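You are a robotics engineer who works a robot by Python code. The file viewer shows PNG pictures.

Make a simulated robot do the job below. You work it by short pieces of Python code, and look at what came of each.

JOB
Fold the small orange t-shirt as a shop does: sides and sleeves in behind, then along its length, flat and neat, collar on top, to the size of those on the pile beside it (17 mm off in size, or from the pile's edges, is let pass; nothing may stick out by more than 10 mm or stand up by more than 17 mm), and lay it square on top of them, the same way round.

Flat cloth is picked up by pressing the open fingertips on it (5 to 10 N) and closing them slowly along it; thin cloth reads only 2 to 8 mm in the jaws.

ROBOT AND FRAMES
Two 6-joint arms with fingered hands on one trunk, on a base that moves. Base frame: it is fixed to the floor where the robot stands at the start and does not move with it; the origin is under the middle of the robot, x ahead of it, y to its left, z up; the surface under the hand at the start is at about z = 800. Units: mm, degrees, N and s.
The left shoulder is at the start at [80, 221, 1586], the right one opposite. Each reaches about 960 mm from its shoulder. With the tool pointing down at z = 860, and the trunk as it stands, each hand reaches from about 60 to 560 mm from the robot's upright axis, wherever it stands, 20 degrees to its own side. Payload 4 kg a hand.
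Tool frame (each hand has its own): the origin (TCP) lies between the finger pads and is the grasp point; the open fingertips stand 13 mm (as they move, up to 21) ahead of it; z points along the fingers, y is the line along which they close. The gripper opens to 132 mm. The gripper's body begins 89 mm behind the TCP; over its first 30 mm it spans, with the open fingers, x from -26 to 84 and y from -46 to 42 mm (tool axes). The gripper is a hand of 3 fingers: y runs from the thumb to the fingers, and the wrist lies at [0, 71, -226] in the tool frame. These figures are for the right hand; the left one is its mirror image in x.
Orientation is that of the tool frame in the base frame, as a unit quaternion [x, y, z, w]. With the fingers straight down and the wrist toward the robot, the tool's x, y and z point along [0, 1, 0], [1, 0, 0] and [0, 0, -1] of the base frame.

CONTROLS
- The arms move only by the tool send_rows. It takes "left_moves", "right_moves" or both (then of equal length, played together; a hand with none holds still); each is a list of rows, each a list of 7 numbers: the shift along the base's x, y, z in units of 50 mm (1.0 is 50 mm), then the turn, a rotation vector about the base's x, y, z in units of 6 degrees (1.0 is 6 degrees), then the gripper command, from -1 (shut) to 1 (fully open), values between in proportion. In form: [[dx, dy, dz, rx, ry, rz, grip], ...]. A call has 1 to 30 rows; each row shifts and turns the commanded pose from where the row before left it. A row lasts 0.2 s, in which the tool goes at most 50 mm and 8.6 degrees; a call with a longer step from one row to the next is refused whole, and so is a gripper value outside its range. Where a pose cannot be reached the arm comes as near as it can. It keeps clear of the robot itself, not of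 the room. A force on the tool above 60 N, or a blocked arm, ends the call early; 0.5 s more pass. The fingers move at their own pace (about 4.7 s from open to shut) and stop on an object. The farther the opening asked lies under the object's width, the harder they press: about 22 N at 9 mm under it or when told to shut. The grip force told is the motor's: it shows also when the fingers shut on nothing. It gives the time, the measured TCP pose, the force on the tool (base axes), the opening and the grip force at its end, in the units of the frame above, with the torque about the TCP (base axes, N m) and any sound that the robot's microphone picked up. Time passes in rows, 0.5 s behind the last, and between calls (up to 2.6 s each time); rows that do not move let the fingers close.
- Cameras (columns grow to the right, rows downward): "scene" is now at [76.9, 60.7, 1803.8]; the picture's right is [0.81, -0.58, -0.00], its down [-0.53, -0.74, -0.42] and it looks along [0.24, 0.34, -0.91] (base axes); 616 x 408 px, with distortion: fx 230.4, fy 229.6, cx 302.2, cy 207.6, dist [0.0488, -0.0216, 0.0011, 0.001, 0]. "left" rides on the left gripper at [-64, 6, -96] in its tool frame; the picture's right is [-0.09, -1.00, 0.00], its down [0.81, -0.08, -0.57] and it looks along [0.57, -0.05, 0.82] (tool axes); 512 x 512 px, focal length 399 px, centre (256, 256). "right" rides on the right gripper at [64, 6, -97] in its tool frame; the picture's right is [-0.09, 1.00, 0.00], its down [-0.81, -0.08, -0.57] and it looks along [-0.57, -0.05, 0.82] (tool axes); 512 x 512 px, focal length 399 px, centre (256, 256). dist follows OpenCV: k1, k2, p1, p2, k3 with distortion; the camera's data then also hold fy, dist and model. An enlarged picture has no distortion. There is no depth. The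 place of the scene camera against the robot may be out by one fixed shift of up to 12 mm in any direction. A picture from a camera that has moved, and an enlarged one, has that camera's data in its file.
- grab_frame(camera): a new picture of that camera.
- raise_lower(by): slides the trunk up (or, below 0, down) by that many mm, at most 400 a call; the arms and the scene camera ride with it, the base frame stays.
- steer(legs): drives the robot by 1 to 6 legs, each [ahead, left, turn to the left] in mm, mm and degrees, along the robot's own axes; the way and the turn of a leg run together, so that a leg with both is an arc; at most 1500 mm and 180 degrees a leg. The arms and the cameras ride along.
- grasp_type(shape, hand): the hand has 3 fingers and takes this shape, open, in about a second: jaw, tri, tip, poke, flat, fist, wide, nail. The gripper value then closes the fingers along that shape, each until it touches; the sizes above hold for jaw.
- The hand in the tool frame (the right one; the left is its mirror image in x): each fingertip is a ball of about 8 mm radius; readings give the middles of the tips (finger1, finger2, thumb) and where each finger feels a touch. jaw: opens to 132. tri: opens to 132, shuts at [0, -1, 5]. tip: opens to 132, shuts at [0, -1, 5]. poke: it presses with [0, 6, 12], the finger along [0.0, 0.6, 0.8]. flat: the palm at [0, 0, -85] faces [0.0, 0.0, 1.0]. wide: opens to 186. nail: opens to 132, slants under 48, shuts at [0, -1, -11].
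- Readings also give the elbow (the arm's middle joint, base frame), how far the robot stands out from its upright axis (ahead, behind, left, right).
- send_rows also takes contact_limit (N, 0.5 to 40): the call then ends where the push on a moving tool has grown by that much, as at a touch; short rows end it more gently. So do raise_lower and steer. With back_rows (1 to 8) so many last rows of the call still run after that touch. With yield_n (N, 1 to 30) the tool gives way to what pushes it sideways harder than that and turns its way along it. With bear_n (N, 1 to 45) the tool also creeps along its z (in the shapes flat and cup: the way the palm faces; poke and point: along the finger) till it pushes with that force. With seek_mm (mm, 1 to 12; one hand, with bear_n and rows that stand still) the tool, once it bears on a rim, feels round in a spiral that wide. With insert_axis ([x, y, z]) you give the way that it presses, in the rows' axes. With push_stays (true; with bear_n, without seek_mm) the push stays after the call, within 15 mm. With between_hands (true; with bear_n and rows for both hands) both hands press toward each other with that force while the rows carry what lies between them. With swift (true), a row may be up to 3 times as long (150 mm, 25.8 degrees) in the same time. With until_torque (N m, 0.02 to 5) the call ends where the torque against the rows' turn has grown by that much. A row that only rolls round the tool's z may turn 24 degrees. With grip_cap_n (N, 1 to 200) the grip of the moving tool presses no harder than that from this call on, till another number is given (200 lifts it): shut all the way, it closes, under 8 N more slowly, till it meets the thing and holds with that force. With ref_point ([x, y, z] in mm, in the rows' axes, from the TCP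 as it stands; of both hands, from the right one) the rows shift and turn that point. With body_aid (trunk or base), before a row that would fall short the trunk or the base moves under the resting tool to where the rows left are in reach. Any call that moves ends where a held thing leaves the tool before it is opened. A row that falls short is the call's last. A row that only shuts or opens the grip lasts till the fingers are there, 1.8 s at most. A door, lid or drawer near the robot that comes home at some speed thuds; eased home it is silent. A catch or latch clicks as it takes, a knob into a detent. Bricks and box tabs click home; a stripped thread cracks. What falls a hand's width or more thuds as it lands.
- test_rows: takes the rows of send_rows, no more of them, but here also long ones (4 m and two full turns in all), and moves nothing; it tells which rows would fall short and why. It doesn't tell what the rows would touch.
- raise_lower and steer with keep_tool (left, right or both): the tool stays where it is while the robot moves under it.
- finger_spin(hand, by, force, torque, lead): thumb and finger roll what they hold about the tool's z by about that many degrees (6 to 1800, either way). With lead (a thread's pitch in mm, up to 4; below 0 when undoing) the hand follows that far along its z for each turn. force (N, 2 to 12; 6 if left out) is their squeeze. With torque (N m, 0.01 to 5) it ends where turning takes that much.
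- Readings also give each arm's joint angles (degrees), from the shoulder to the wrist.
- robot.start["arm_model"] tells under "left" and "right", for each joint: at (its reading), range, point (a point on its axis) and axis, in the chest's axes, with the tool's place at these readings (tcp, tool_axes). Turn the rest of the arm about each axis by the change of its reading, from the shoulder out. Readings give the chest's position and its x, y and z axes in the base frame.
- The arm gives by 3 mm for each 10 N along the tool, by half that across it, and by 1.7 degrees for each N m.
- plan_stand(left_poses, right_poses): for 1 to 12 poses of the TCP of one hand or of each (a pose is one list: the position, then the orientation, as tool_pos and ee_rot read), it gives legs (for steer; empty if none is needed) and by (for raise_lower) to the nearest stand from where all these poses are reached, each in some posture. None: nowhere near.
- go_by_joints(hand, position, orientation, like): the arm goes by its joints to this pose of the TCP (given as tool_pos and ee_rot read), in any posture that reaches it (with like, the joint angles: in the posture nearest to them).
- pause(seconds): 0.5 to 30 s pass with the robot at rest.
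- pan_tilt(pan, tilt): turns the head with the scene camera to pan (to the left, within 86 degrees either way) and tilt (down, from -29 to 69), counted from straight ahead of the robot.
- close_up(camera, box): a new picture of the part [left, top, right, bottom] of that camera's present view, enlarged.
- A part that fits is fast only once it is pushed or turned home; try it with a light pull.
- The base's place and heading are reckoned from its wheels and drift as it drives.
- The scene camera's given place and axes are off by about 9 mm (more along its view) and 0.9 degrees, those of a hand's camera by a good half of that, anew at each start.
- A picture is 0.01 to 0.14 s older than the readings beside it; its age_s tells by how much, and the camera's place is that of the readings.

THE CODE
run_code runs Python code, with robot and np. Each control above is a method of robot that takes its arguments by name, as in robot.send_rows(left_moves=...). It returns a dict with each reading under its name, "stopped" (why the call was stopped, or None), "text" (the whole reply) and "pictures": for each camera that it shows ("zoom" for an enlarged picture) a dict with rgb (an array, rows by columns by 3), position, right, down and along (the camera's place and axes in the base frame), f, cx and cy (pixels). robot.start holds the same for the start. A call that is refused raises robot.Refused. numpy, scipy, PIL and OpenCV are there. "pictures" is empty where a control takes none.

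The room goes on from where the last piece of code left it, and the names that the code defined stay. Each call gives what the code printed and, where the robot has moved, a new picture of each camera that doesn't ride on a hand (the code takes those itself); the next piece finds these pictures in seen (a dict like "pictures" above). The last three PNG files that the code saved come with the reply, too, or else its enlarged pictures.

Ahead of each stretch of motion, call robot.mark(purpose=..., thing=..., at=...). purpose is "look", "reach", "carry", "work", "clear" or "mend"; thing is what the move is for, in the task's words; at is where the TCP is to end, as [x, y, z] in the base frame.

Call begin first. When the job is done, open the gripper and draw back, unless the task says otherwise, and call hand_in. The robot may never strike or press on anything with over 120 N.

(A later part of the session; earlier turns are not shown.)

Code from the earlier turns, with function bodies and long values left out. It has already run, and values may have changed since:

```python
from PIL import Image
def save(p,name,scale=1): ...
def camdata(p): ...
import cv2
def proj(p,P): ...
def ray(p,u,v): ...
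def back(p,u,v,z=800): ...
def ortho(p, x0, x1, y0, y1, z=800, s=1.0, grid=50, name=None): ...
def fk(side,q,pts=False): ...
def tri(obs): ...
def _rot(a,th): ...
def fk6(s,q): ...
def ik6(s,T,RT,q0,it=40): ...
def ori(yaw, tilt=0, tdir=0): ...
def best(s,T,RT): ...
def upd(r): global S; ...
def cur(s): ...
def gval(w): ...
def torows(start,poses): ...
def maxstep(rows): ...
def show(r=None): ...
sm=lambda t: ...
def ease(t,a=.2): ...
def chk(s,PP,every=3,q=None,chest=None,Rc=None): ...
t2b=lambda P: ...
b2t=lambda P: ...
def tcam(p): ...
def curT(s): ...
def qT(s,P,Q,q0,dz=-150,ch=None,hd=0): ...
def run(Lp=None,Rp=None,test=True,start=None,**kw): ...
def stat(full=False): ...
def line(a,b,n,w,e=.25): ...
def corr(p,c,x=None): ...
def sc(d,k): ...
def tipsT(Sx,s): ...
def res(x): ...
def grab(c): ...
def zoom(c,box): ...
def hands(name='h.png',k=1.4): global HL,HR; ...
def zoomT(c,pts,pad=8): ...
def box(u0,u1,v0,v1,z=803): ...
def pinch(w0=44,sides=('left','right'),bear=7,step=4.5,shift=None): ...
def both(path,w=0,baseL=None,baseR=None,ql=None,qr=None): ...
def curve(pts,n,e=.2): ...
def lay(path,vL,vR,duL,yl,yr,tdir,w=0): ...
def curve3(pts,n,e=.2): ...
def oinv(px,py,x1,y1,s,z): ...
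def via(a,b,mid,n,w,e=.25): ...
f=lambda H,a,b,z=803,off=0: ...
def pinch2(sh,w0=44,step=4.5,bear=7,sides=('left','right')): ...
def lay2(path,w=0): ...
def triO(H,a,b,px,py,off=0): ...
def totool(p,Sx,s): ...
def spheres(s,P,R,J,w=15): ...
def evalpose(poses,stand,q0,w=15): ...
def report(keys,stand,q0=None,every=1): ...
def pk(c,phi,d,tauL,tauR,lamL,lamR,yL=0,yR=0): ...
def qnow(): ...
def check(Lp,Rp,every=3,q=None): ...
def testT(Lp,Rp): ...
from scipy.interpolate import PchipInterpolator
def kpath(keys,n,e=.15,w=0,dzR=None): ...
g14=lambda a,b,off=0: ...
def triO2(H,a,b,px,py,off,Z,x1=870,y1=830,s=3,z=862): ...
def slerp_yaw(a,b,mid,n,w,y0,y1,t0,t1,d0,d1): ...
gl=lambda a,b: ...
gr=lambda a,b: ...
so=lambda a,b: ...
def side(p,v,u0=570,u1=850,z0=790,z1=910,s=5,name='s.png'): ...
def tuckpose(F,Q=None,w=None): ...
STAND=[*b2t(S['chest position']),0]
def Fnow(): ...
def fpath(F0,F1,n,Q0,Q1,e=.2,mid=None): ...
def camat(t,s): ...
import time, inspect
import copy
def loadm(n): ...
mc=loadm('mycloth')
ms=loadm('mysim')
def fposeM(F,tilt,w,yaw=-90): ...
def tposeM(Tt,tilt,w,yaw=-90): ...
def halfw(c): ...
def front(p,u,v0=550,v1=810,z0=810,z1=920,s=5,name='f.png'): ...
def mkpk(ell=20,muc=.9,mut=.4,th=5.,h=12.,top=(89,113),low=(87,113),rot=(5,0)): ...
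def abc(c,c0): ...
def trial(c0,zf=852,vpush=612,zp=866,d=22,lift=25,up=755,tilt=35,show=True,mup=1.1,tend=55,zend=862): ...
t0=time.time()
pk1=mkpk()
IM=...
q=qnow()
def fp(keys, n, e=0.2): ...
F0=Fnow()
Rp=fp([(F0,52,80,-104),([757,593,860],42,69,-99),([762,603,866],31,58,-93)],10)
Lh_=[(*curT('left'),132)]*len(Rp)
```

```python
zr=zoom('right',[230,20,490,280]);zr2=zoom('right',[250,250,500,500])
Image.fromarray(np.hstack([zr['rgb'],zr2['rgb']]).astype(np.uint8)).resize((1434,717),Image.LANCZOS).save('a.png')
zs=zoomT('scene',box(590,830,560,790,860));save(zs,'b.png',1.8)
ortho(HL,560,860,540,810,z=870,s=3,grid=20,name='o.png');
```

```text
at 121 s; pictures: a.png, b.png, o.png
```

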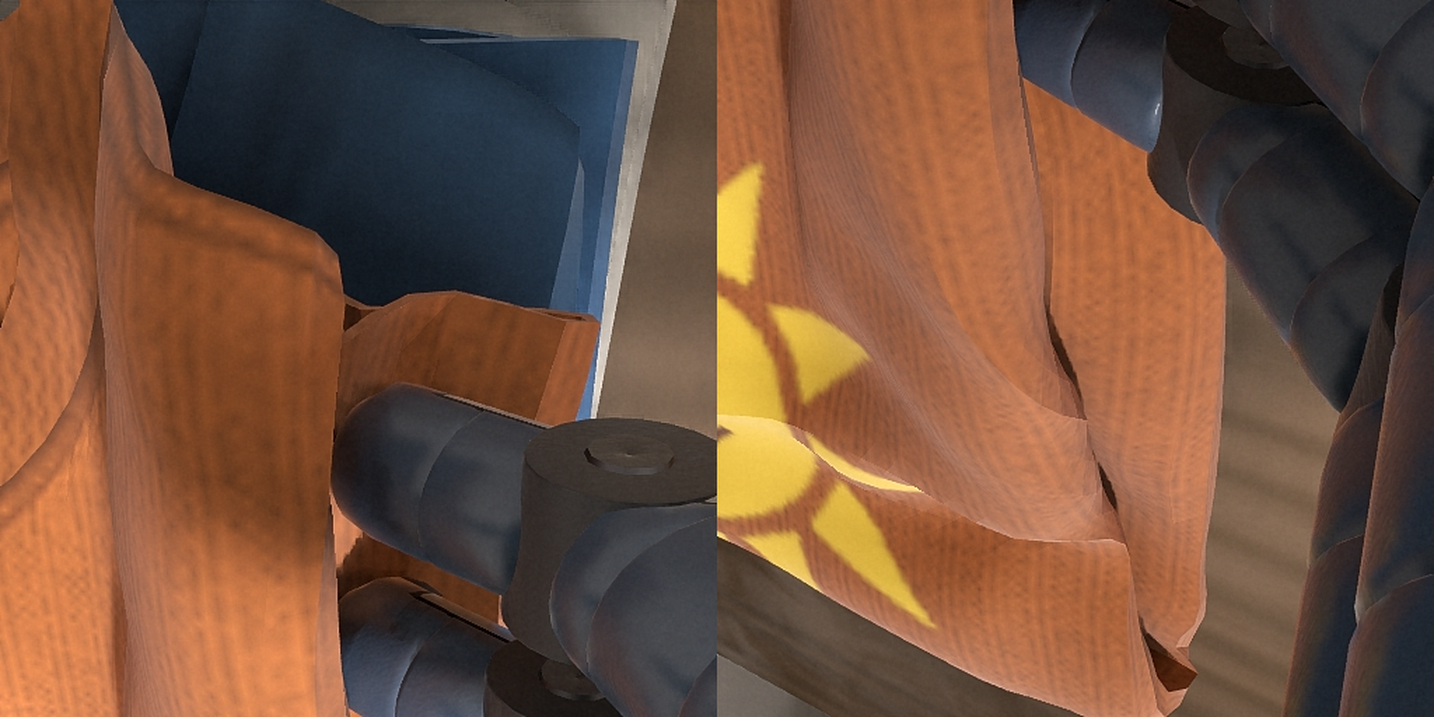

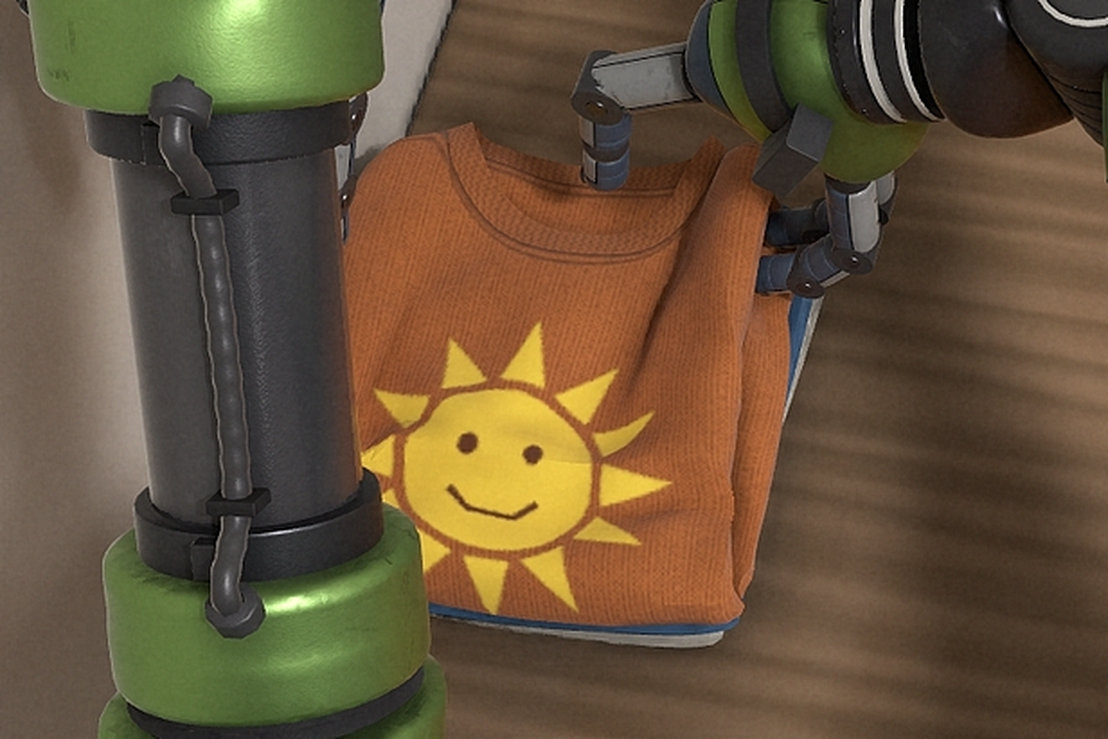

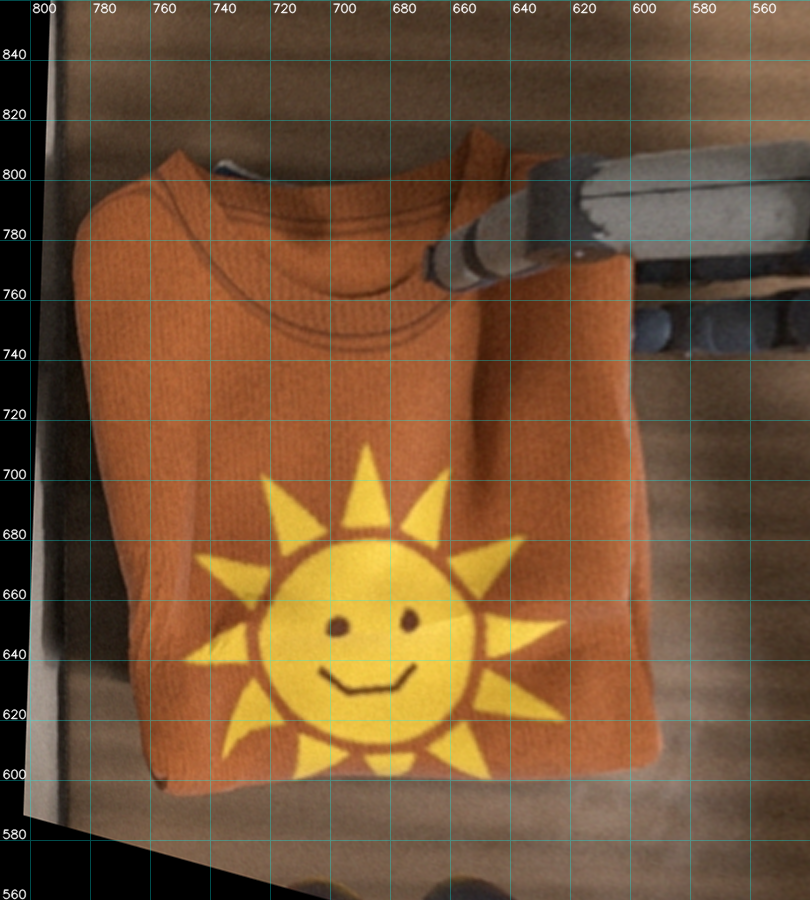

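```python
def Rv(pitch,tilt,yaw=-90):
    # side grip: tilt from vertical about u, then the page's pitch about v (0 flat, 90 upright)
    return _rot(np.array([0,-1.,0]),np.radians(pitch))@ori(yaw,tilt,yaw+180)
def pp(keys,n,w=10):
    A=np.array([np.r_[k[0],k[1:]] for k in keys],float)
    d=np.r_[0,np.cumsum(np.sqrt((np.diff(A[:,:3],axis=0)**2).sum(1)+(np.diff(A[:,3:],axis=0)**2).sum(1)))]
    f_=PchipInterpolator(d,A);return [(f_(min(1,float(ease(i/n,.15)))*d[-1])[:3],Rv(*f_(min(1,float(ease(i/n,.15)))*d[-1])[3:]),w) for i in range(n+1)]
def ridge(c0,up=772,vpush=622,zp=872,tilt=25):
    c=c0.clone();pa=[fposeM([up,555,852],52,80),fposeM([up,587,852],52,80),fposeM([up,vpush-8,858],40,66)];ms.go(c,[pa],1.)
    pb=[pa[-1],fposeM([up,vpush,zp],tilt,50),fposeM([up,vpush+2,zp],tilt,10)];ms.go(c,[pb],.8)
    g=ms.clamp(c,*pb[-1][:2]);xs=c.M[g.idx];print(' held',np.unique(np.round(xs[xs[:,1]<238,0]/10)*10).astype(int),np.unique(np.round(xs[:,1]/10)*10),pb[-1][0].round())
    return c,g,pb[-1]
t0=time.time();cR,gR,pR_=ridge(pk1);IM=[ms.view2(cR,ms.fingers(*pR_),us=(772,715))]
c=cR.clone();g=copy.copy(gR);P0_=pR_[0]
ku=[(P0_,0,25),([765,612,905],12,55),([715,606,975],50,80),([640,604,1000],88,85)]
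ms.go(c,[pp(ku,20)],2.,[g]);ms.hold(c,[g],.4);cV=c.clone();gV=copy.copy(g)
def view3(c):
    cc=np.array([680,680,925.]);return np.vstack([c.draw([0,-1,0],[1,0,0],cc,380,1.2)[:317],c.draw([0,1,0],[0,0,1],cc,380,1.2)[40:356],c.draw([1,0,0],[0,0,1],cc,380,1.2)[40:357]])
IM.append(view3(c))
kd=[ku[-1],([700,602,950],65,82),([745,600,900],30,75),([770,598,868],5,58)]
pa=pp(kd,20);ms.go(c,[pa[:11]],1.,[g]);IM.append(view3(c));ms.go(c,[pa[10:]],1.,[g]);ms.release(c,.4);IM.append(ms.view2(c,us=(765,715)));print(halfw(c),abc(c,pk1),ms.metrics(c));ms.sheet(IM);print(time.time()-t0)
```

```text
held [-120 -110  -90  -80  -70] [50. 60. 70. 80.] [772. 634. 882.]
[(579, 675), (546, 699), (588, 726), (580, 765), (571, 766)] [23, 52, 92, 1, 0, 6] u [597 811] v [546 766] W 221 zmed 864 zmax 887 top [546 695] fold [587 762] hem [568 766]
16.601500511169434
at 121 s; pictures: m.png
```

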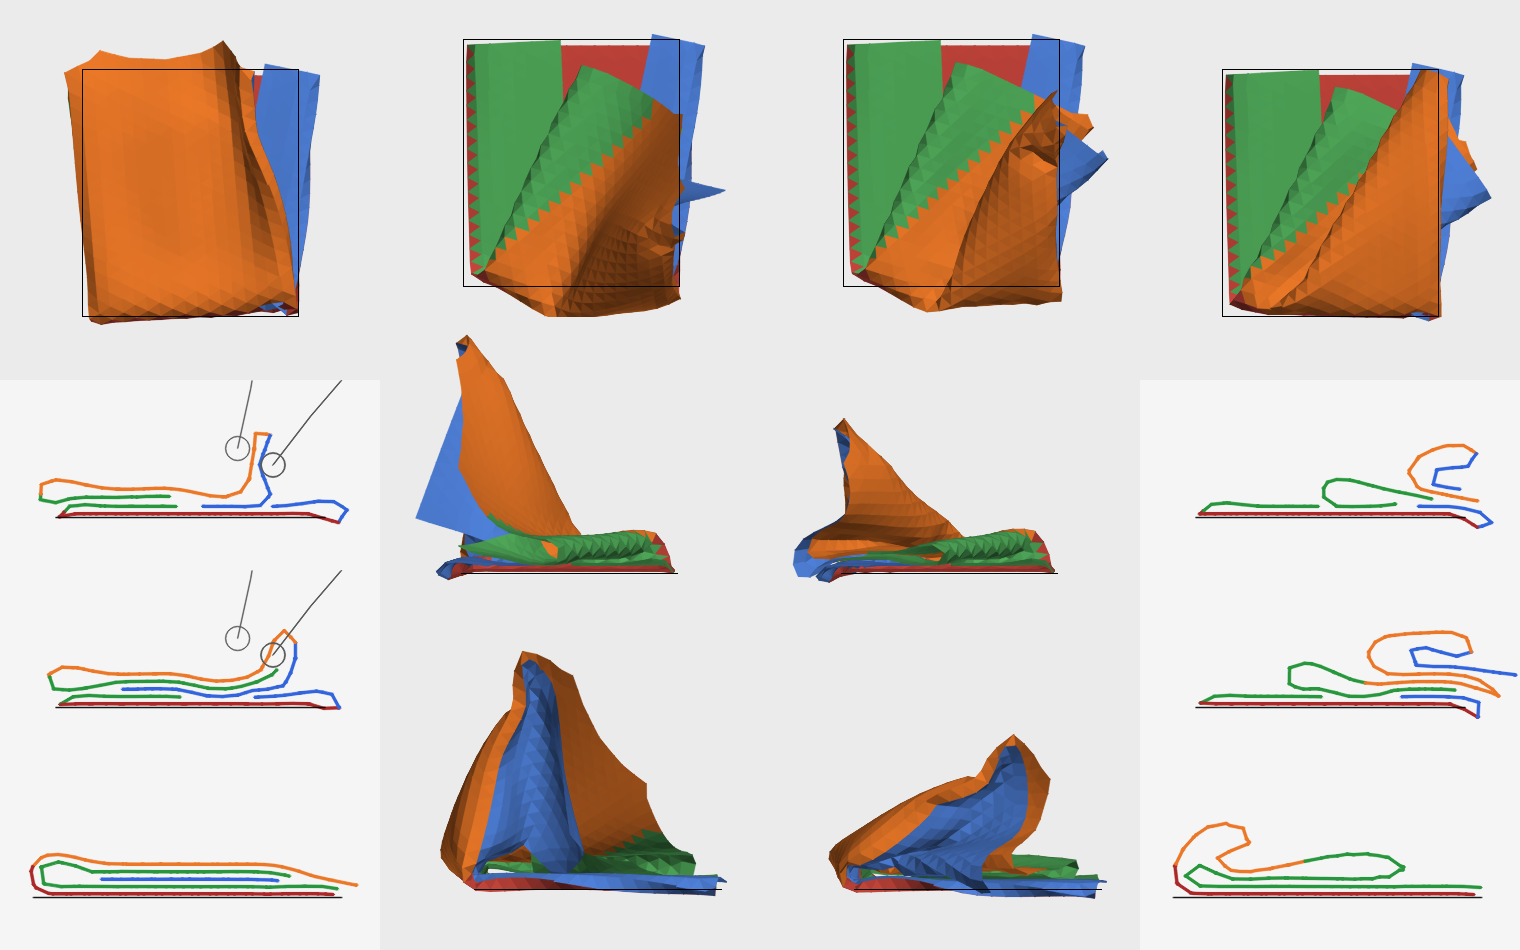

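```python
def realstate(c0):
    c=c0.clone();c.mup=1.1;uo=c.x[:,0].max()-820
    pa=[fposeM([753+uo,555,853],52,80),fposeM([753+uo,568,852],52,80)];ms.go(c,[pa],.3)
    m=(c.M[:,1]>300)&(c.M[:,0]<-108)&(c.M[:,0]>-124)&(abs(c.x[:,0]-755-uo)<22);idx=np.nonzero(m)[0];x0=c.x[idx].copy()
    pa=[pa[-1],fposeM([753+uo,587,851.6],52,80),fposeM([762+uo,604.5,865],31,58)];c.caps=ms.capfn([pa])
    def fn(t):
        return idx,x0+np.array([np.interp(t,[0,.5,1],a) for a in([0,0,4],[0,22,38],[0,6,16])])
    c.run(1.,fn,damp=10);c.caps=ms.capfn([[pa[-1],pa[-1]]]);c.run(.2,damp=20);c.caps=None
    return c,uo,pa[-1]
t0=time.time();cS,uo,pS=realstate(pk1);print(uo,halfw(cS));IM=[ms.view2(cS,ms.fingers(*pS),us=(762+uo,724+uo))]
def trial2(cS,uo,up,vp,zp,tilt=22,lift=15,vt=766,c0=None,show=True):
    c=cS.clone();up=up+uo;ims=[];V=lambda p=None:ims.append(ms.view2(c,ms.fingers(*p) if p else None,us=(762+uo,724+uo))) if show else None
    pb=[fposeM([762+uo,604.5,865],31,58),fposeM([(762+uo+up)/2,600,(865+zp)/2+3],28,58),fposeM([up,604,zp],tilt,56),fposeM([up,vp,zp],tilt,50),fposeM([up,vp,zp],tilt,30),fposeM([up,vp,zp],tilt,10)];ms.go(c,[pb],1.4);V(pb[-1])
    g=ms.clamp(c,*pb[-1][:2],rad=9);xs=c.M[g.idx];print(' held',np.unique(np.round(xs[xs[:,1]<238,0]/10)*10).astype(int),'lower',(xs[:,1]>238).sum())
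    p=pb[-1];n=fposeM([up,vp,zp+lift],tilt+8,10);ms.go(c,[[p,n]],.4,[g]);p=n;v=vp;z=zp+lift
    top=c.M[:,1]<110
    while c.x[top,1].max()>vt+2 and v>570:
        v-=4;z=max(z-3,868);n=fposeM([up,v,z],min(50,tilt+8+(vp-v)*.6),10);ms.go(c,[[p,n]],.12,[g]);p=n
    n=fposeM([up,v,862],50,10);ms.go(c,[[p,n]],.4,[g]);ms.release(c,.4);V();print(' v',v,halfw(c),'abc',abc(c,c0 or pk1),ms.metrics(c))
    return c,ims
for a in((762,616,880),(735,616,876),(722,618,874)):
    print(a);c3,ims=trial2(cS,uo,*a);IM+=ims
ms.sheet([cv2.resize(i,None,fx=.7,fy=.7,interpolation=cv2.INTER_AREA) for i in IM]);print(time.time()-t0)
```

```text
8.553251763712638 [(611, 784), (603, 777), (596, 770), (589, 768), (596, 770)]
(762, 616, 880)
 held [-110 -100  -90] lower 1
 v 568 [(569, 761), (573, 757), (579, 754), (578, 763), (569, 764)] abc [14, 22, 14, 3, 2, 10] u [600 830] v [566 764] W 198 zmed 860 zmax 869 top [567 763] fold [584 758] hem [566 764]
(735, 616, 876)
 held [-120 -110 -100  -90  -80] lower 0
 v 576 [(572, 765), (577, 761), (584, 759), (579, 764), (569, 764)] abc [11, 17, 11, 4, 2, 5] u [595 826] v [568 765] W 197 zmed 860 zmax 868 top [571 765] fold [589 763] hem [568 764]
(722, 618, 874)
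 held [-120 -110 -100  -90] lower 2
 v 578 [(575, 767), (583, 765), (587, 765), (578, 763), (563, 756)] abc [9, 9, 10, 11, 9, 11] u [587 822] v [561 768] W 206 zmed 860 zmax 868 top [574 767] fold [594 768] hem [561 758]
33.982972383499146
at 121 s; pictures: m.png
```

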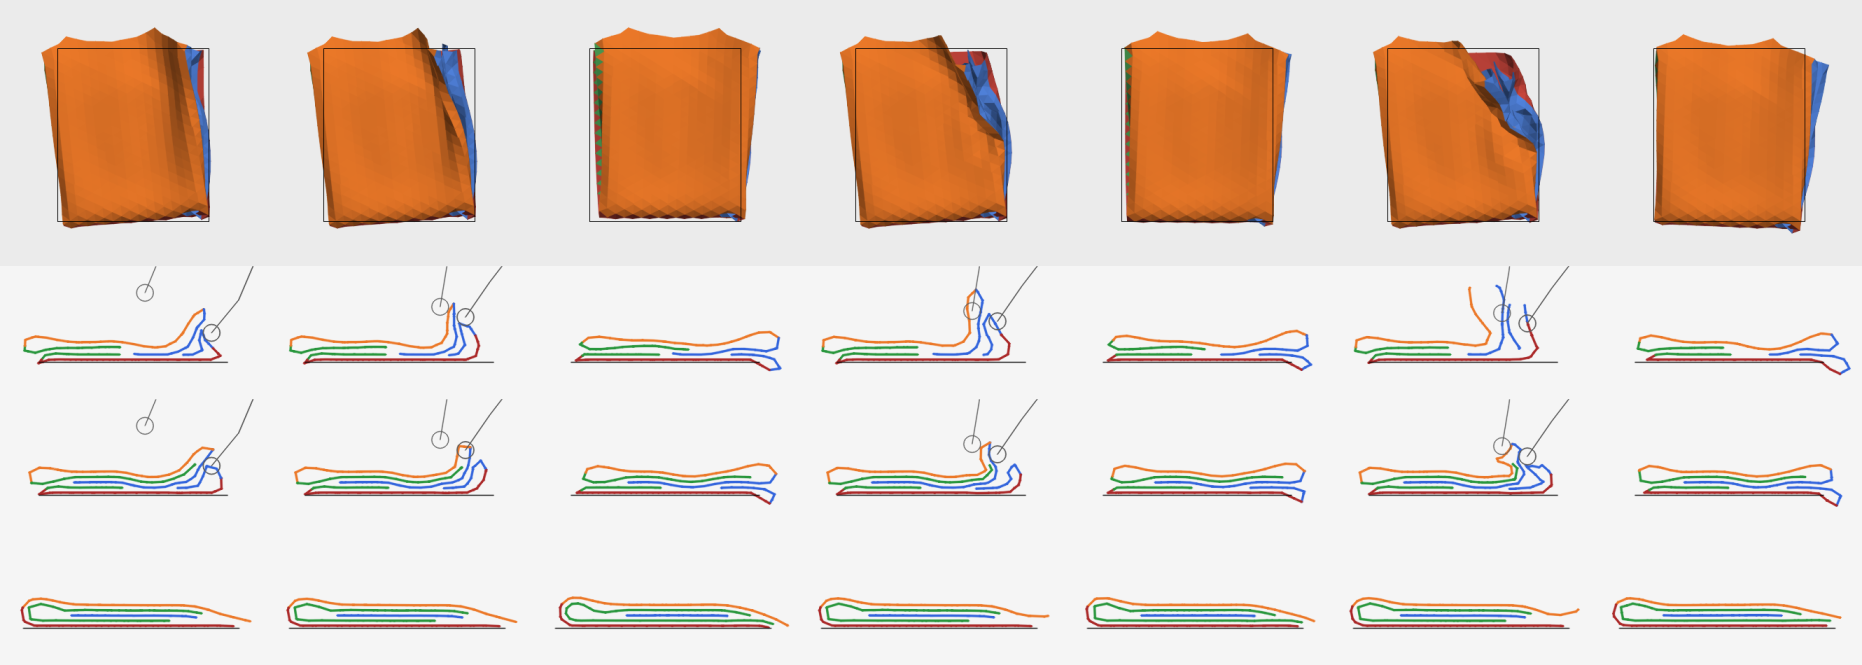

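```python
def Rs(tilt): return ori(-90,tilt,90)
def pq(keys,n,w=10):
    A=np.array([np.r_[k[0],k[1]] for k in keys],float)
    d=np.r_[0,np.cumsum(np.sqrt((np.diff(A,axis=0)**2).sum(1)))];f_=PchipInterpolator(d,A)
    return [(a[:3],Rs(a[3]),w) for a in(f_(min(1,float(ease(i/n,.15)))*d[-1]) for i in range(n+1))]
def view4(c,us=(770,715),z=900):
    cc=np.array([705,679,z*1.]);return np.vstack([c.draw([0,-1,0],[1,0,0],cc,380,1.2)]+[ms.section(c,0,u,cc,1.3) for u in us]+[c.draw([0,-1,0],[0,0,1],cc,380,1.3)[95:285]])
def lid(c0,up,top,vend=596,vpush=622,zp=870,show=True):
    c,g,p=ridge(c0,up,vpush,zp);P=p[0];im=[view4(c)]
    ms.go(c,[pq([(P,25),([up,(P[1]+top[0])/2-5,(P[2]+top[1])/2+10],10),([up,*top],0)],12)],1.2,[g]);ms.hold(c,[g],.3);im.append(view4(c))
    ms.go(c,[pq([([up,*top],0),([up,top[0]-25,top[1]-50],15),([up,vend+25,885],35),([up,vend,868],50)],14)],1.5,[g]);ms.release(c,.4);im.append(view4(c,z=870));print(halfw(c),abc(c,c0),ms.metrics(c))
    return c,im
t0=time.time();IM=[]
for up,top in((745,(680,950)),(725,(700,975))):
    c3,im=lid(pk1,up,top);IM+=im
ms.sheet([cv2.resize(i,None,fx=.8,fy=.8,interpolation=cv2.INTER_AREA) for i in IM]);print(time.time()-t0)
```

```text
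held [-120 -110 -100  -80  -70  -60  240  250  260] [ 80.  90. 100. 110.] [745. 634. 880.]
[(573, 759), (578, 755), (585, 755), (543, 761), (531, 760)] [17, 19, 5, 7, 6, 53] u [601 830] v [530 761] W 231 zmed 858 zmax 869 top [573 759] fold [584 758] hem [530 761]
 held [-120 -110 -100  -80  -70  -60  240  250  260] [100. 110. 120. 130.] [725. 634. 880.]
[(571, 761), (573, 754), (583, 753), (546, 761), (532, 764)] [17, 20, 11, 4, 3, 52] u [599 827] v [531 764] W 233 zmed 858 zmax 872 top [569 761] fold [582 754] hem [531 764]
27.097716093063354
at 121 s; pictures: m.png
```

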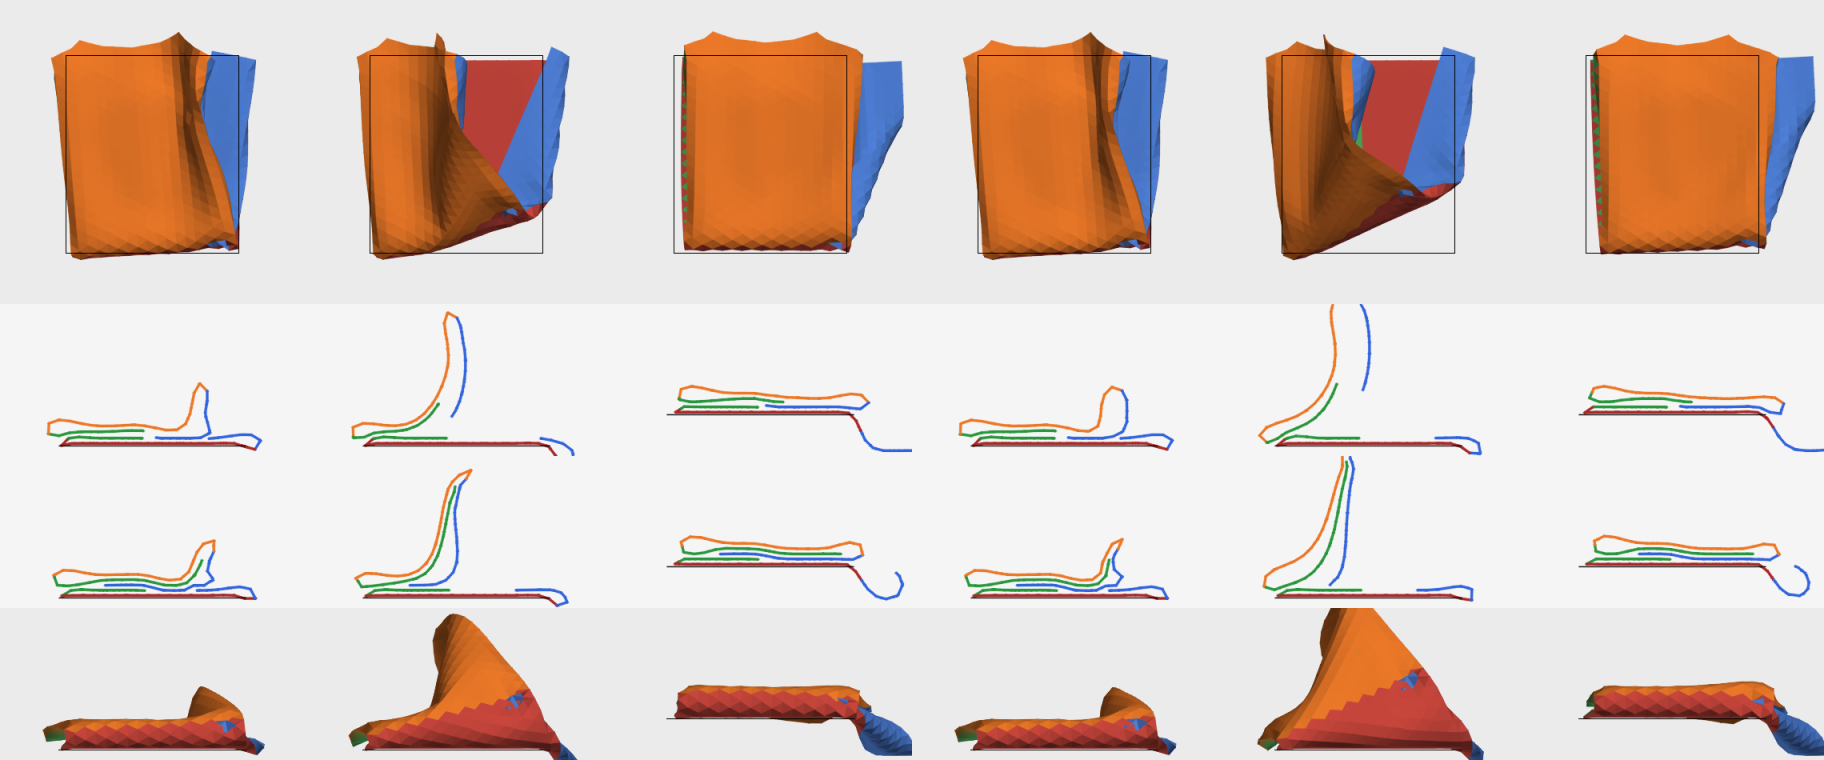

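```python
def LP(P,tau,w): return (np.array(P,float),ori(90,tau,-90),w)
def spl(keys,n,mk,e=.15):
    A=np.array([np.r_[k[0],k[1:]] for k in keys],float)
    d=np.r_[0,np.cumsum(1e-6+np.sqrt((np.diff(A,axis=0)**2).sum(1)))];f_=PchipInterpolator(d,A)
    return [mk(a[:3],*a[3:]) for a in(f_(min(1,float(ease(i/n,e)))*d[-1]) for i in range(n+1))]
def two(c0,up=728,vc=630,zc=876,tau=8,lid=(655,925),vend=600,zs=853,vs=612,uo=8.5,show=True,pull=None,mup=1.1):
    c=c0.clone();c.mup=mup;up+=uo;im=[];V=lambda z=880:im.append(view4(c,(765+uo,up),z)) if show else None
    a=[LP([up,612,915],tau,70),LP([up,612,zc],tau,70)];ms.go(c,[a],.4)
    a=[a[-1],LP([up,vc,zc],tau,10)];ms.go(c,[a],.9);V()
    g=ms.clamp(c,*a[-1][:2],rad=10);xs=c.M[g.idx];print(' held',np.unique(np.round(xs[xs[:,1]<238,0]/10)*10).astype(int),'lower',(xs[:,1]>238).sum())
    ks=[([up,vc,zc],tau,10)]+([([up,*pull],-10,10)] if pull else [])+[([up,*lid],0,10)]
    a=spl(ks,10,LP);ms.go(c,[a],1.,[g]);ur=758+uo
    b=[fposeM([ur,v,z],50,0) for v,z in((555,zs-4),(575,zs),(595,zs+1),(vs,zs+1))];ms.go(c,[[a[-1]]*2,b],1.,[g,None]);V()
    a=spl([([up,*lid],0,10),([up,(lid[0]+vend)/2,(lid[1]+870)/2+5],-15,10),([up,vend,870],-35,10)],10,LP)
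    b=[b[-1]]+[fposeM([ur,v,z],50,0) for v,z in((vs-2,zs+14),(vs-40,zs+25),(vs-70,zs+30),(vs-90,zs+30))];ms.go(c,[a,b],1.3,[g,None])
    ms.release(c,.4);V(870);print(' ',halfw(c),abc(c,c0),ms.metrics(c));return c,im
t0=time.time();IM=[]
for kw in(dict(),dict(vc=636,zc=872,up=722,vend=604),dict(vc=630,up=745,lid=(665,940))):
    print(kw);c3,im=two(pk1,**kw);IM+=im
ms.sheet([cv2.resize(i,None,fx=.56,fy=.56,interpolation=cv2.INTER_AREA) for i in IM]);print(time.time()-t0)
```

```text
{}
 held [] lower 0
  [(591, 780), (592, 775), (590, 768), (580, 766), (571, 766)] [0, 0, -1, 0, 0, 3] u [594 829] v [569 784] W 214 zmed 859 zmax 867 top [591 784] fold [589 763] hem [569 766]
{'vc': 636, 'zc': 872, 'up': 722, 'vend': 604}
 held [-90 -80 -70 -60 -50] lower 0
  [(586, 776), (587, 771), (590, 761), (580, 766), (571, 766)] [0, 12, 0, 0, 0, 3] u [598 829] v [570 780] W 210 zmed 860 zmax 871 top [585 780] fold [588 761] hem [570 766]
{'vc': 630, 'up': 745, 'lid': (665, 940)}
 held [] lower 0
  [(591, 780), (592, 775), (590, 768), (580, 766), (571, 766)] [0, 0, -1, 0, 0, 3] u [594 829] v [569 784] W 214 zmed 859 zmax 867 top [591 784] fold [589 763] hem [569 766]
40.977572202682495
at 121 s; pictures: m.png
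```

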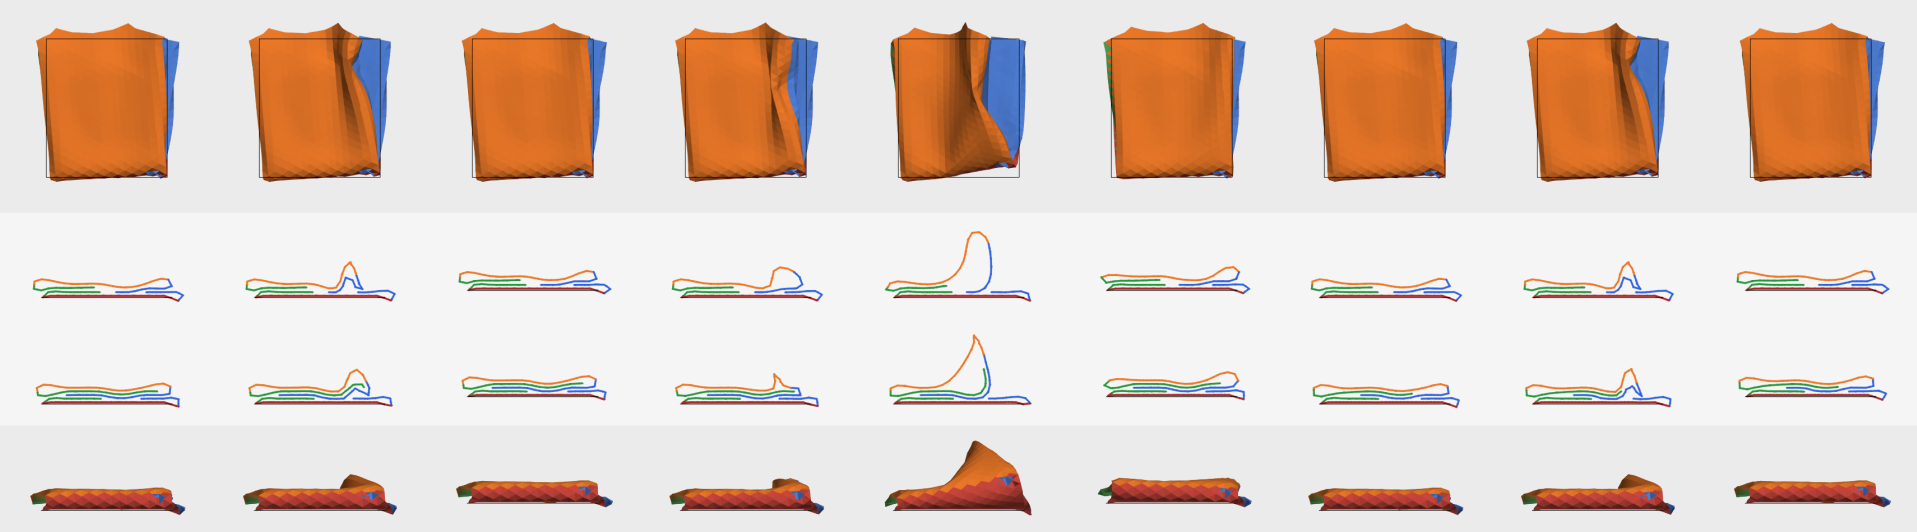

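```python
def foldgrip(c,vs,depth=32):
    G=[];u0=np.percentile(c.x[abs(c.M[:,1]-238)<12,0],10)
    for v in vs:
        idx=np.nonzero((abs(c.x[:,1]-v)<16)&(c.x[:,0]<u0+depth+8)&(c.x[:,0]>u0+depth-14))[0]
        P=np.array([u0+depth,v,c.x[idx,2].mean()]);R=ori(180,90,0)
        g=ms.Hold(c,idx,P,R);g.loc[:,1]*=.75;G.append(g)
    return G
def HP(P,pitch,lam): return (np.array(P,float),_rot(np.array([1.,0,0]),np.radians(lam))@ori(180,pitch,0),10)
def relay(c0,vs,lam=0,conv=0,pitch=10,show=True,drift=0):
    c=c0.clone();G=foldgrip(c,vs);im=[];u0=G[0].pose[0][0];z0=G[0].pose[0][2]
    def paths(keys): return [spl([([k[0],v-sg*k[4]/2+k[5],k[1]],k[2],-sg*k[3]) for k in keys],16,HP) for v,sg in zip(vs,(1,-1))]
    ms.move(c,G,paths([(u0,z0,90,0,0,0),(u0+50,z0+90,45,lam/2,conv/2,0),(790,1045,pitch,lam,conv,drift)]),1.8);ms.hold(c,G,.4)
    im.append(np.vstack([c.draw([0,-1,0],[1,0,0],np.array([780,679,950.]),380,1.2),c.draw([0,1,0],[0,0,1],np.array([780,679,950.]),380,1.2),c.draw([1,0,0],[0,0,1],np.array([780,679,950.]),380,1.2)[95:285]]))
    ms.move(c,G,paths([(790,1045,pitch,lam,conv,drift),(745,985,pitch+10,lam,conv,drift*.7),(675,910,40,lam*.7,conv*.7,drift*.3),(u0,z0+6,60,0,0,0)]),2.);ms.release(c,.4)
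    im.append(view4(c,(770,715),870));print(vs,lam,conv,halfw(c),ms.metrics(c));return c,im
t0=time.time();IM=[]
for a in(((738,620),),((715,643),),((738,620),25),((725,635),15,25)):
    c3,im=relay(pk1,*a);IM+=im
ms.sheet([cv2.resize(i,None,fx=.62,fy=.62,interpolation=cv2.INTER_AREA) for i in IM]);print(time.time()-t0)
```

```text
(738, 620) 0 0 [(584, 794), (583, 785), (589, 770), (548, 756), (533, 774)] u [578 828] v [532 795] W 263 zmed 855 zmax 880 top [581 795] fold [590 762] hem [532 774]
(715, 643) 0 0 [(577, 792), (582, 783), (589, 770), (579, 763), (575, 770)] u [583 824] v [575 795] W 220 zmed 858 zmax 875 top [577 795] fold [591 764] hem [575 771]
(738, 620) 25 0 [(595, 787), (591, 778), (586, 769), (583, 752), (581, 747)] u [597 829] v [580 791] W 211 zmed 867 zmax 886 top [591 791] fold [591 765] hem [580 752]
(725, 635) 15 25 [(589, 784), (588, 779), (591, 770), (586, 771), (606, 764)] u [586 827] v [586 787] W 201 zmed 864 zmax 875 top [588 787] fold [588 761] hem [597 775]
43.981237173080444
at 121 s; pictures: m.png
```

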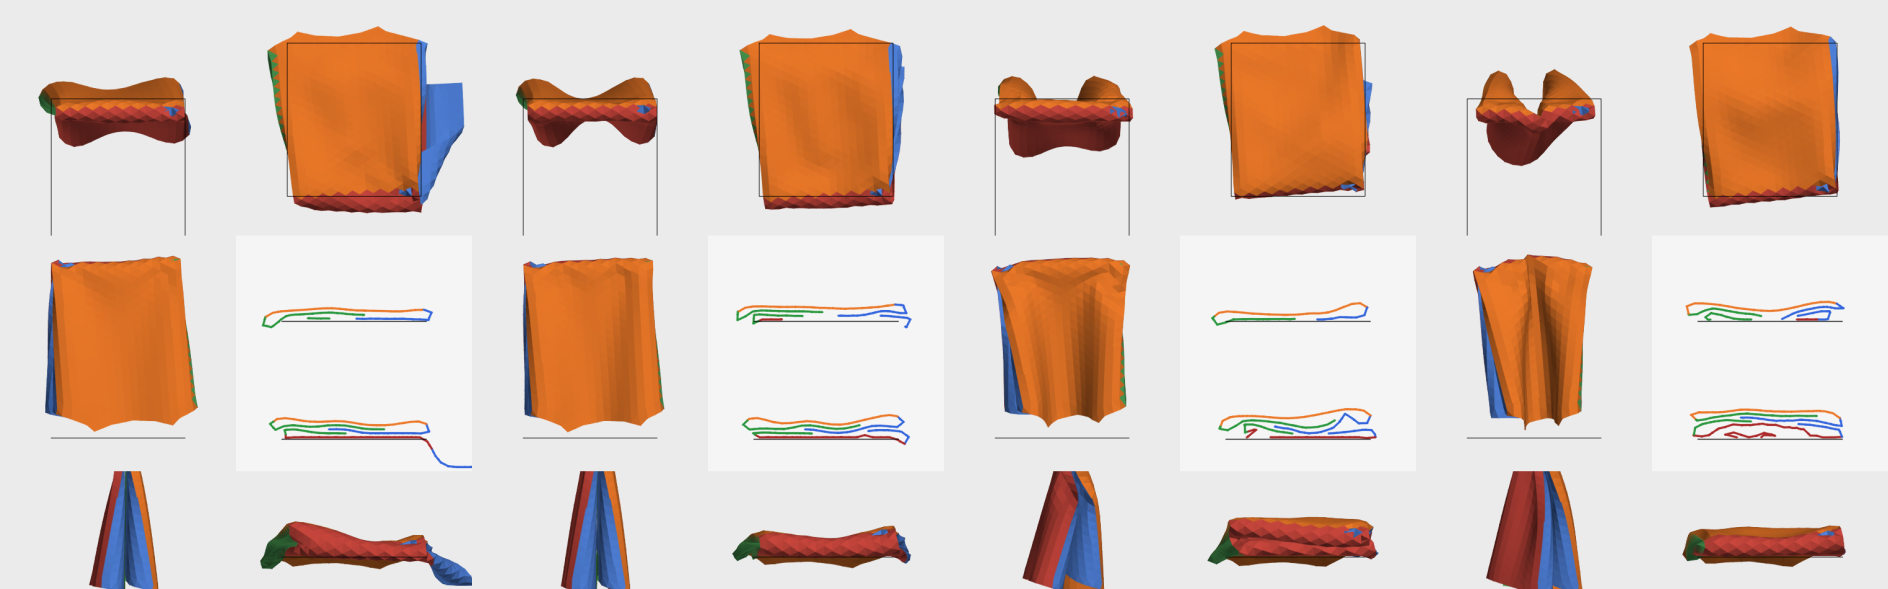

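```python
open('mysim.py','a').write('''
def fingers(P,R,w):
    h=max(w,0)/2-4;k=h*.75;A=[];B=[];r=[]
    for x in(12,-12):
        p=np.array([(x,12+h,4),(x,25+h,-15),(x,38+k,-43),(x,32,-70)],float);A+=list(p[:3]);B+=list(p[1:]);r+=[8.5,10,11]
    p=np.array([(0,-12-h,4),(0,-17-h,-16),(0,-40-k,-41),(0,-35,-70)],float);A+=list(p[:3]);B+=list(p[1:]);r+=[8.5,10,11]
    return P+np.array(A)@R.T,P+np.array(B)@R.T,np.array(r)
''')
s_=open('mysim.py').read().replace("caps[0][::2]","caps[0][::3]");open('mysim.py','w').write(s_);ms=loadm('mysim')
def deep(cS,vp,z,up=755,tilt=48,anchor=False,out='u',mup=1.1):
    c=cS.clone();c.mup=mup;up+=uo;im=[]
    if anchor:
        ext=np.zeros((c.n,3));m=np.linalg.norm(c.x[:,:2]-[735,735],axis=1)<20;ext[m,2]=-9810*25*c.m[m];c.ext=ext
    a=[fposeM([762+uo,604.5,865],31,58),fposeM([up,615,z+2],tilt,80),fposeM([up,(615+vp)/2,z],tilt,80),fposeM([up,vp,z],tilt,80)];ms.go(c,[a],1.4);im.append(ms.view2(c,ms.fingers(*a[-1]),us=(up,700)))
    b=[a[-1],fposeM([up+45,vp,z+2],tilt,80),fposeM([up+100,vp,z+4],tilt,80)] if out=='u' else [a[-1],fposeM([up,vp-30,z+8],tilt,80),fposeM([up,555,z+20],tilt,80)]
    ms.go(c,[b],1.1);c.ext=None;c.run(.5,damp=10);im.append(ms.view2(c,us=(up,700)));print(vp,z,anchor,out,halfw(c),abc(c,pk1),ms.metrics(c));return c,im
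t0=time.time();IM=[]
for a in((640,857),(665,857),(665,857,755,48,True),(665,857,725,48,True,'v')):
    c3,im=deep(cS,*a);IM+=im
ms.sheet([cv2.resize(i,None,fx=.62,fy=.62,interpolation=cv2.INTER_AREA) for i in IM]);print(time.time()-t0)
```

```text
640 857 False u [(608, 794), (603, 783), (595, 771), (594, 772), (618, 779)] [-9, -10, -10, -15, -15, -46] u [592 836] v [586 799] W 213 zmed 860 zmax 877 top [603 799] fold [586 759] hem [611 779]
665 857 False u [(634, 799), (622, 794), (605, 779), (612, 781), (636, 787)] [-26, -28, -27, -38, -37, -78] u [587 839] v [588 799] W 211 zmed 860 zmax 874 top [622 799] fold [588 758] hem [628 787]
665 857 True u [(616, 797), (604, 781), (588, 760), (584, 765), (602, 782)] [-9, -10, -10, -20, -20, -28] u [594 845] v [571 799] W 228 zmed 859 zmax 866 top [604 799] fold [571 740] hem [597 783]
665 857 True v [(591, 783), (596, 779), (598, 776), (586, 772), (584, 768)] [-5, -5, -5, -2, -2, -21] u [590 821] v [583 784] W 201 zmed 860 zmax 870 top [591 784] fold [600 775] hem [583 769]
33.050086975097656
at 121 s; pictures: m.png
```

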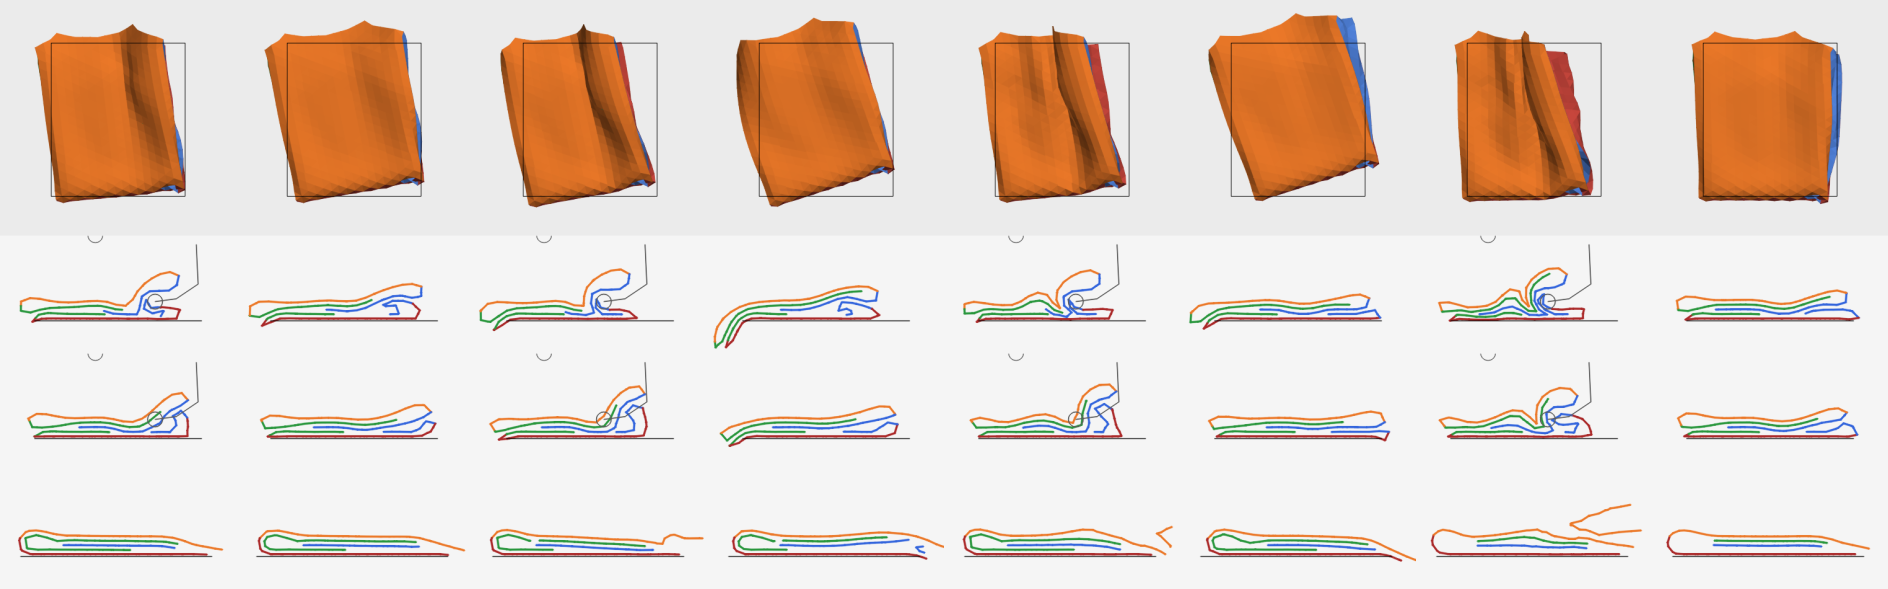

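```python
def rat(c0,up,vp,zp,tilt,z0=None,vt=766,lift=10,show=True,start=None):
    c=c0.clone();up=up+uo;ims=[];V=lambda p=None:ims.append(ms.view2(c,ms.fingers(*p) if p else None,us=(770,up))) if show else None
    z0=z0 or zp-8
    pb=(start or [fposeM([up,570,z0],tilt,60)])+[fposeM([up,595,z0],tilt,60),fposeM([up,vp,zp],tilt,54)];ms.go(c,[pb],.8+.5*bool(start))
    pb=[pb[-1],fposeM([up,vp,zp],tilt,10)];ms.go(c,[pb],.5);V(pb[-1])
    g=ms.clamp(c,*pb[-1][:2],rad=9,hw=12);xs=c.M[g.idx];s=str(np.unique(np.round(xs[xs[:,1]<238,0]/10)*10).astype(int))+' lower %d'%(xs[:,1]>238).sum()
    p=pb[-1];n=fposeM([up,vp-2,zp+lift],tilt+8,10);ms.go(c,[[p,n]],.25,[g]);p=n;v=vp-2;z=zp+lift
    top=c.M[:,1]<110;hem=c.M[:,1]>390
    while c.x[top,1].max()>c.x[hem,1].max()+2 and v>565:
        v-=4;z=max(z-2,zp);n=fposeM([up,v,z],min(50,tilt+8+(vp-v)*.6),10);ms.go(c,[[p,n]],.08,[g]);p=n
    ms.release(c,.3);V();print((up-uo,vp,zp,tilt),s,'v',v,'abc',abc(c,c0),ms.metrics(c))
    return c,ims
t0=time.time();IM=[]
for a in((728,622,868,20),(728,632,872,20),(728,632,866,10),(738,626,868,15),(718,626,870,15)):
    c3,ims=rat(pk1,*a);IM+=ims
ms.sheet([cv2.resize(i,None,fx=.5,fy=.5,interpolation=cv2.INTER_AREA) for i in IM]);print(time.time()-t0)
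```

```text
(np.float64(728.0), 622, 868, 20) [-100  -90  -70  -60  240  250] lower 0 v 600 abc [10, 15, 0, 1, 0, 0] u [598 829] v [571 767] W 195 zmed 861 zmax 871 top [582 767] fold [588 762] hem [571 766]
(np.float64(728.0), 632, 872, 20) [-100  -90  -80  -70] lower 0 v 582 abc [0, 25, 0, 0, 0, 0] u [598 826] v [572 769] W 198 zmed 861 zmax 880 top [580 769] fold [587 761] hem [572 766]
(np.float64(728.0), 632, 866, 10) [-110 -100  -60  -50  240  260] lower 0 v 606 abc [10, 15, 0, 1, 0, 1] u [598 829] v [571 766] W 195 zmed 861 zmax 872 top [583 766] fold [588 762] hem [571 766]
(np.float64(738.0), 626, 868, 15) [-100  -90  -70  -60  250] lower 0 v 600 abc [9, 16, 0, 1, 0, 1] u [598 829] v [571 767] W 196 zmed 861 zmax 873 top [583 767] fold [588 762] hem [571 766]
(np.float64(718.0), 626, 870, 15) [-100  -90  -70  -60  240] lower 0 v 600 abc [13, 17, 0, 1, 0, 0] u [598 829] v [571 766] W 195 zmed 861 zmax 871 top [580 763] fold [588 761] hem [571 766]
35.9111647605896
at 121 s; pictures: m.png
```

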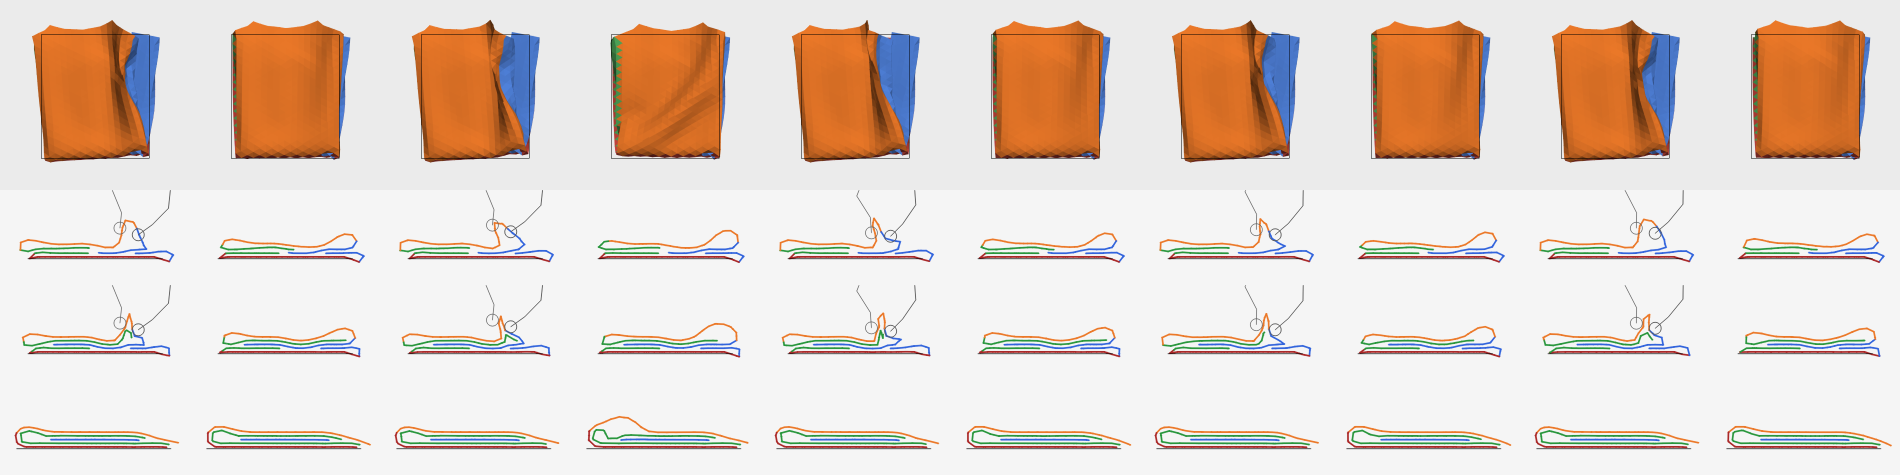

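```python
F0=Fnow()
Rp=fp([(F0,31,58,-93),([756,586,871],27,60,-92),([738,578,870],22,62,-90),([725,588,867],18,62,-90),([724,606,869],16,60,-90)],13)
Lh_=[(*curT('left'),132)]*len(Rp);check(Lh_,Rp,3)
robot.mark(purpose='mend',thing='small orange t-shirt',at=list(map(float,t2b(Rp[-1][0]))))
run(None,Rp);stat();hands()
zs=zoomT('scene',box(590,830,560,790,860));save(zs,'b.png',1.8)
```

```text
0 [ 716.  703. 1045.] [763. 632. 889.] [  7  12 125   0 -93 160] [-29  33  55  69 -59 100] [0. 0.] gap 60 (2, 10) wall 36 tb 45
3 [ 716.  703. 1045.] [758. 618. 893.] [  7  12 125   0 -93 160] [-29  31  60  63 -62 105] [0. 0.] gap 64 (2, 10) wall 36 tb 54
6 [ 716.  703. 1045.] [737. 612. 889.] [  7  12 125   0 -93 160] [-31  30  64  56 -66 110] [0. 0.] gap 81 (2, 10) wall 36 tb 59
9 [ 716.  703. 1045.] [724. 628. 883.] [  7  12 125   0 -93 160] [-34  31  64  50 -65 114] [0. 0.] gap 79 (2, 13) wall 36 tb 60
12 [ 716.  703. 1045.] [724. 641. 884.] [  7  12 125   0 -93 160] [-35  33  61  49 -64 115] [0. 0.] gap 69 (2, 13) wall 36 tb 63
min gap, wall, table, max dq [60. 36. 45.  3.]
t 123.9 stopped None
left [ 715.7  703.2 1045.2] yaw 171.6 z [ 0.09  0.23 -0.97] F [-0.2 -0.5  0.2] w 131.6 gf 0.1 q [  6.  12. 126.  -0. -93. 160.]
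   tips [[645.2, 726.7, 1039.6], [641.8, 703.7, 1033.8], [791.1, 693.1, 1044.8]] {}
right [724.2 640.5 884.6] yaw -90.0 z [ 0.    0.28 -0.96] F [ 1.8  0.1 -0.7] w 60.2 gf 0.1 q [-35.  31.  64.  49. -64. 116.]
   tips [[736.3, 606.7, 869.2], [711.8, 606.1, 868.4], [724.5, 679.3, 891.6]] {}
at 124 s; pictures: scene, h.png, b.png
```

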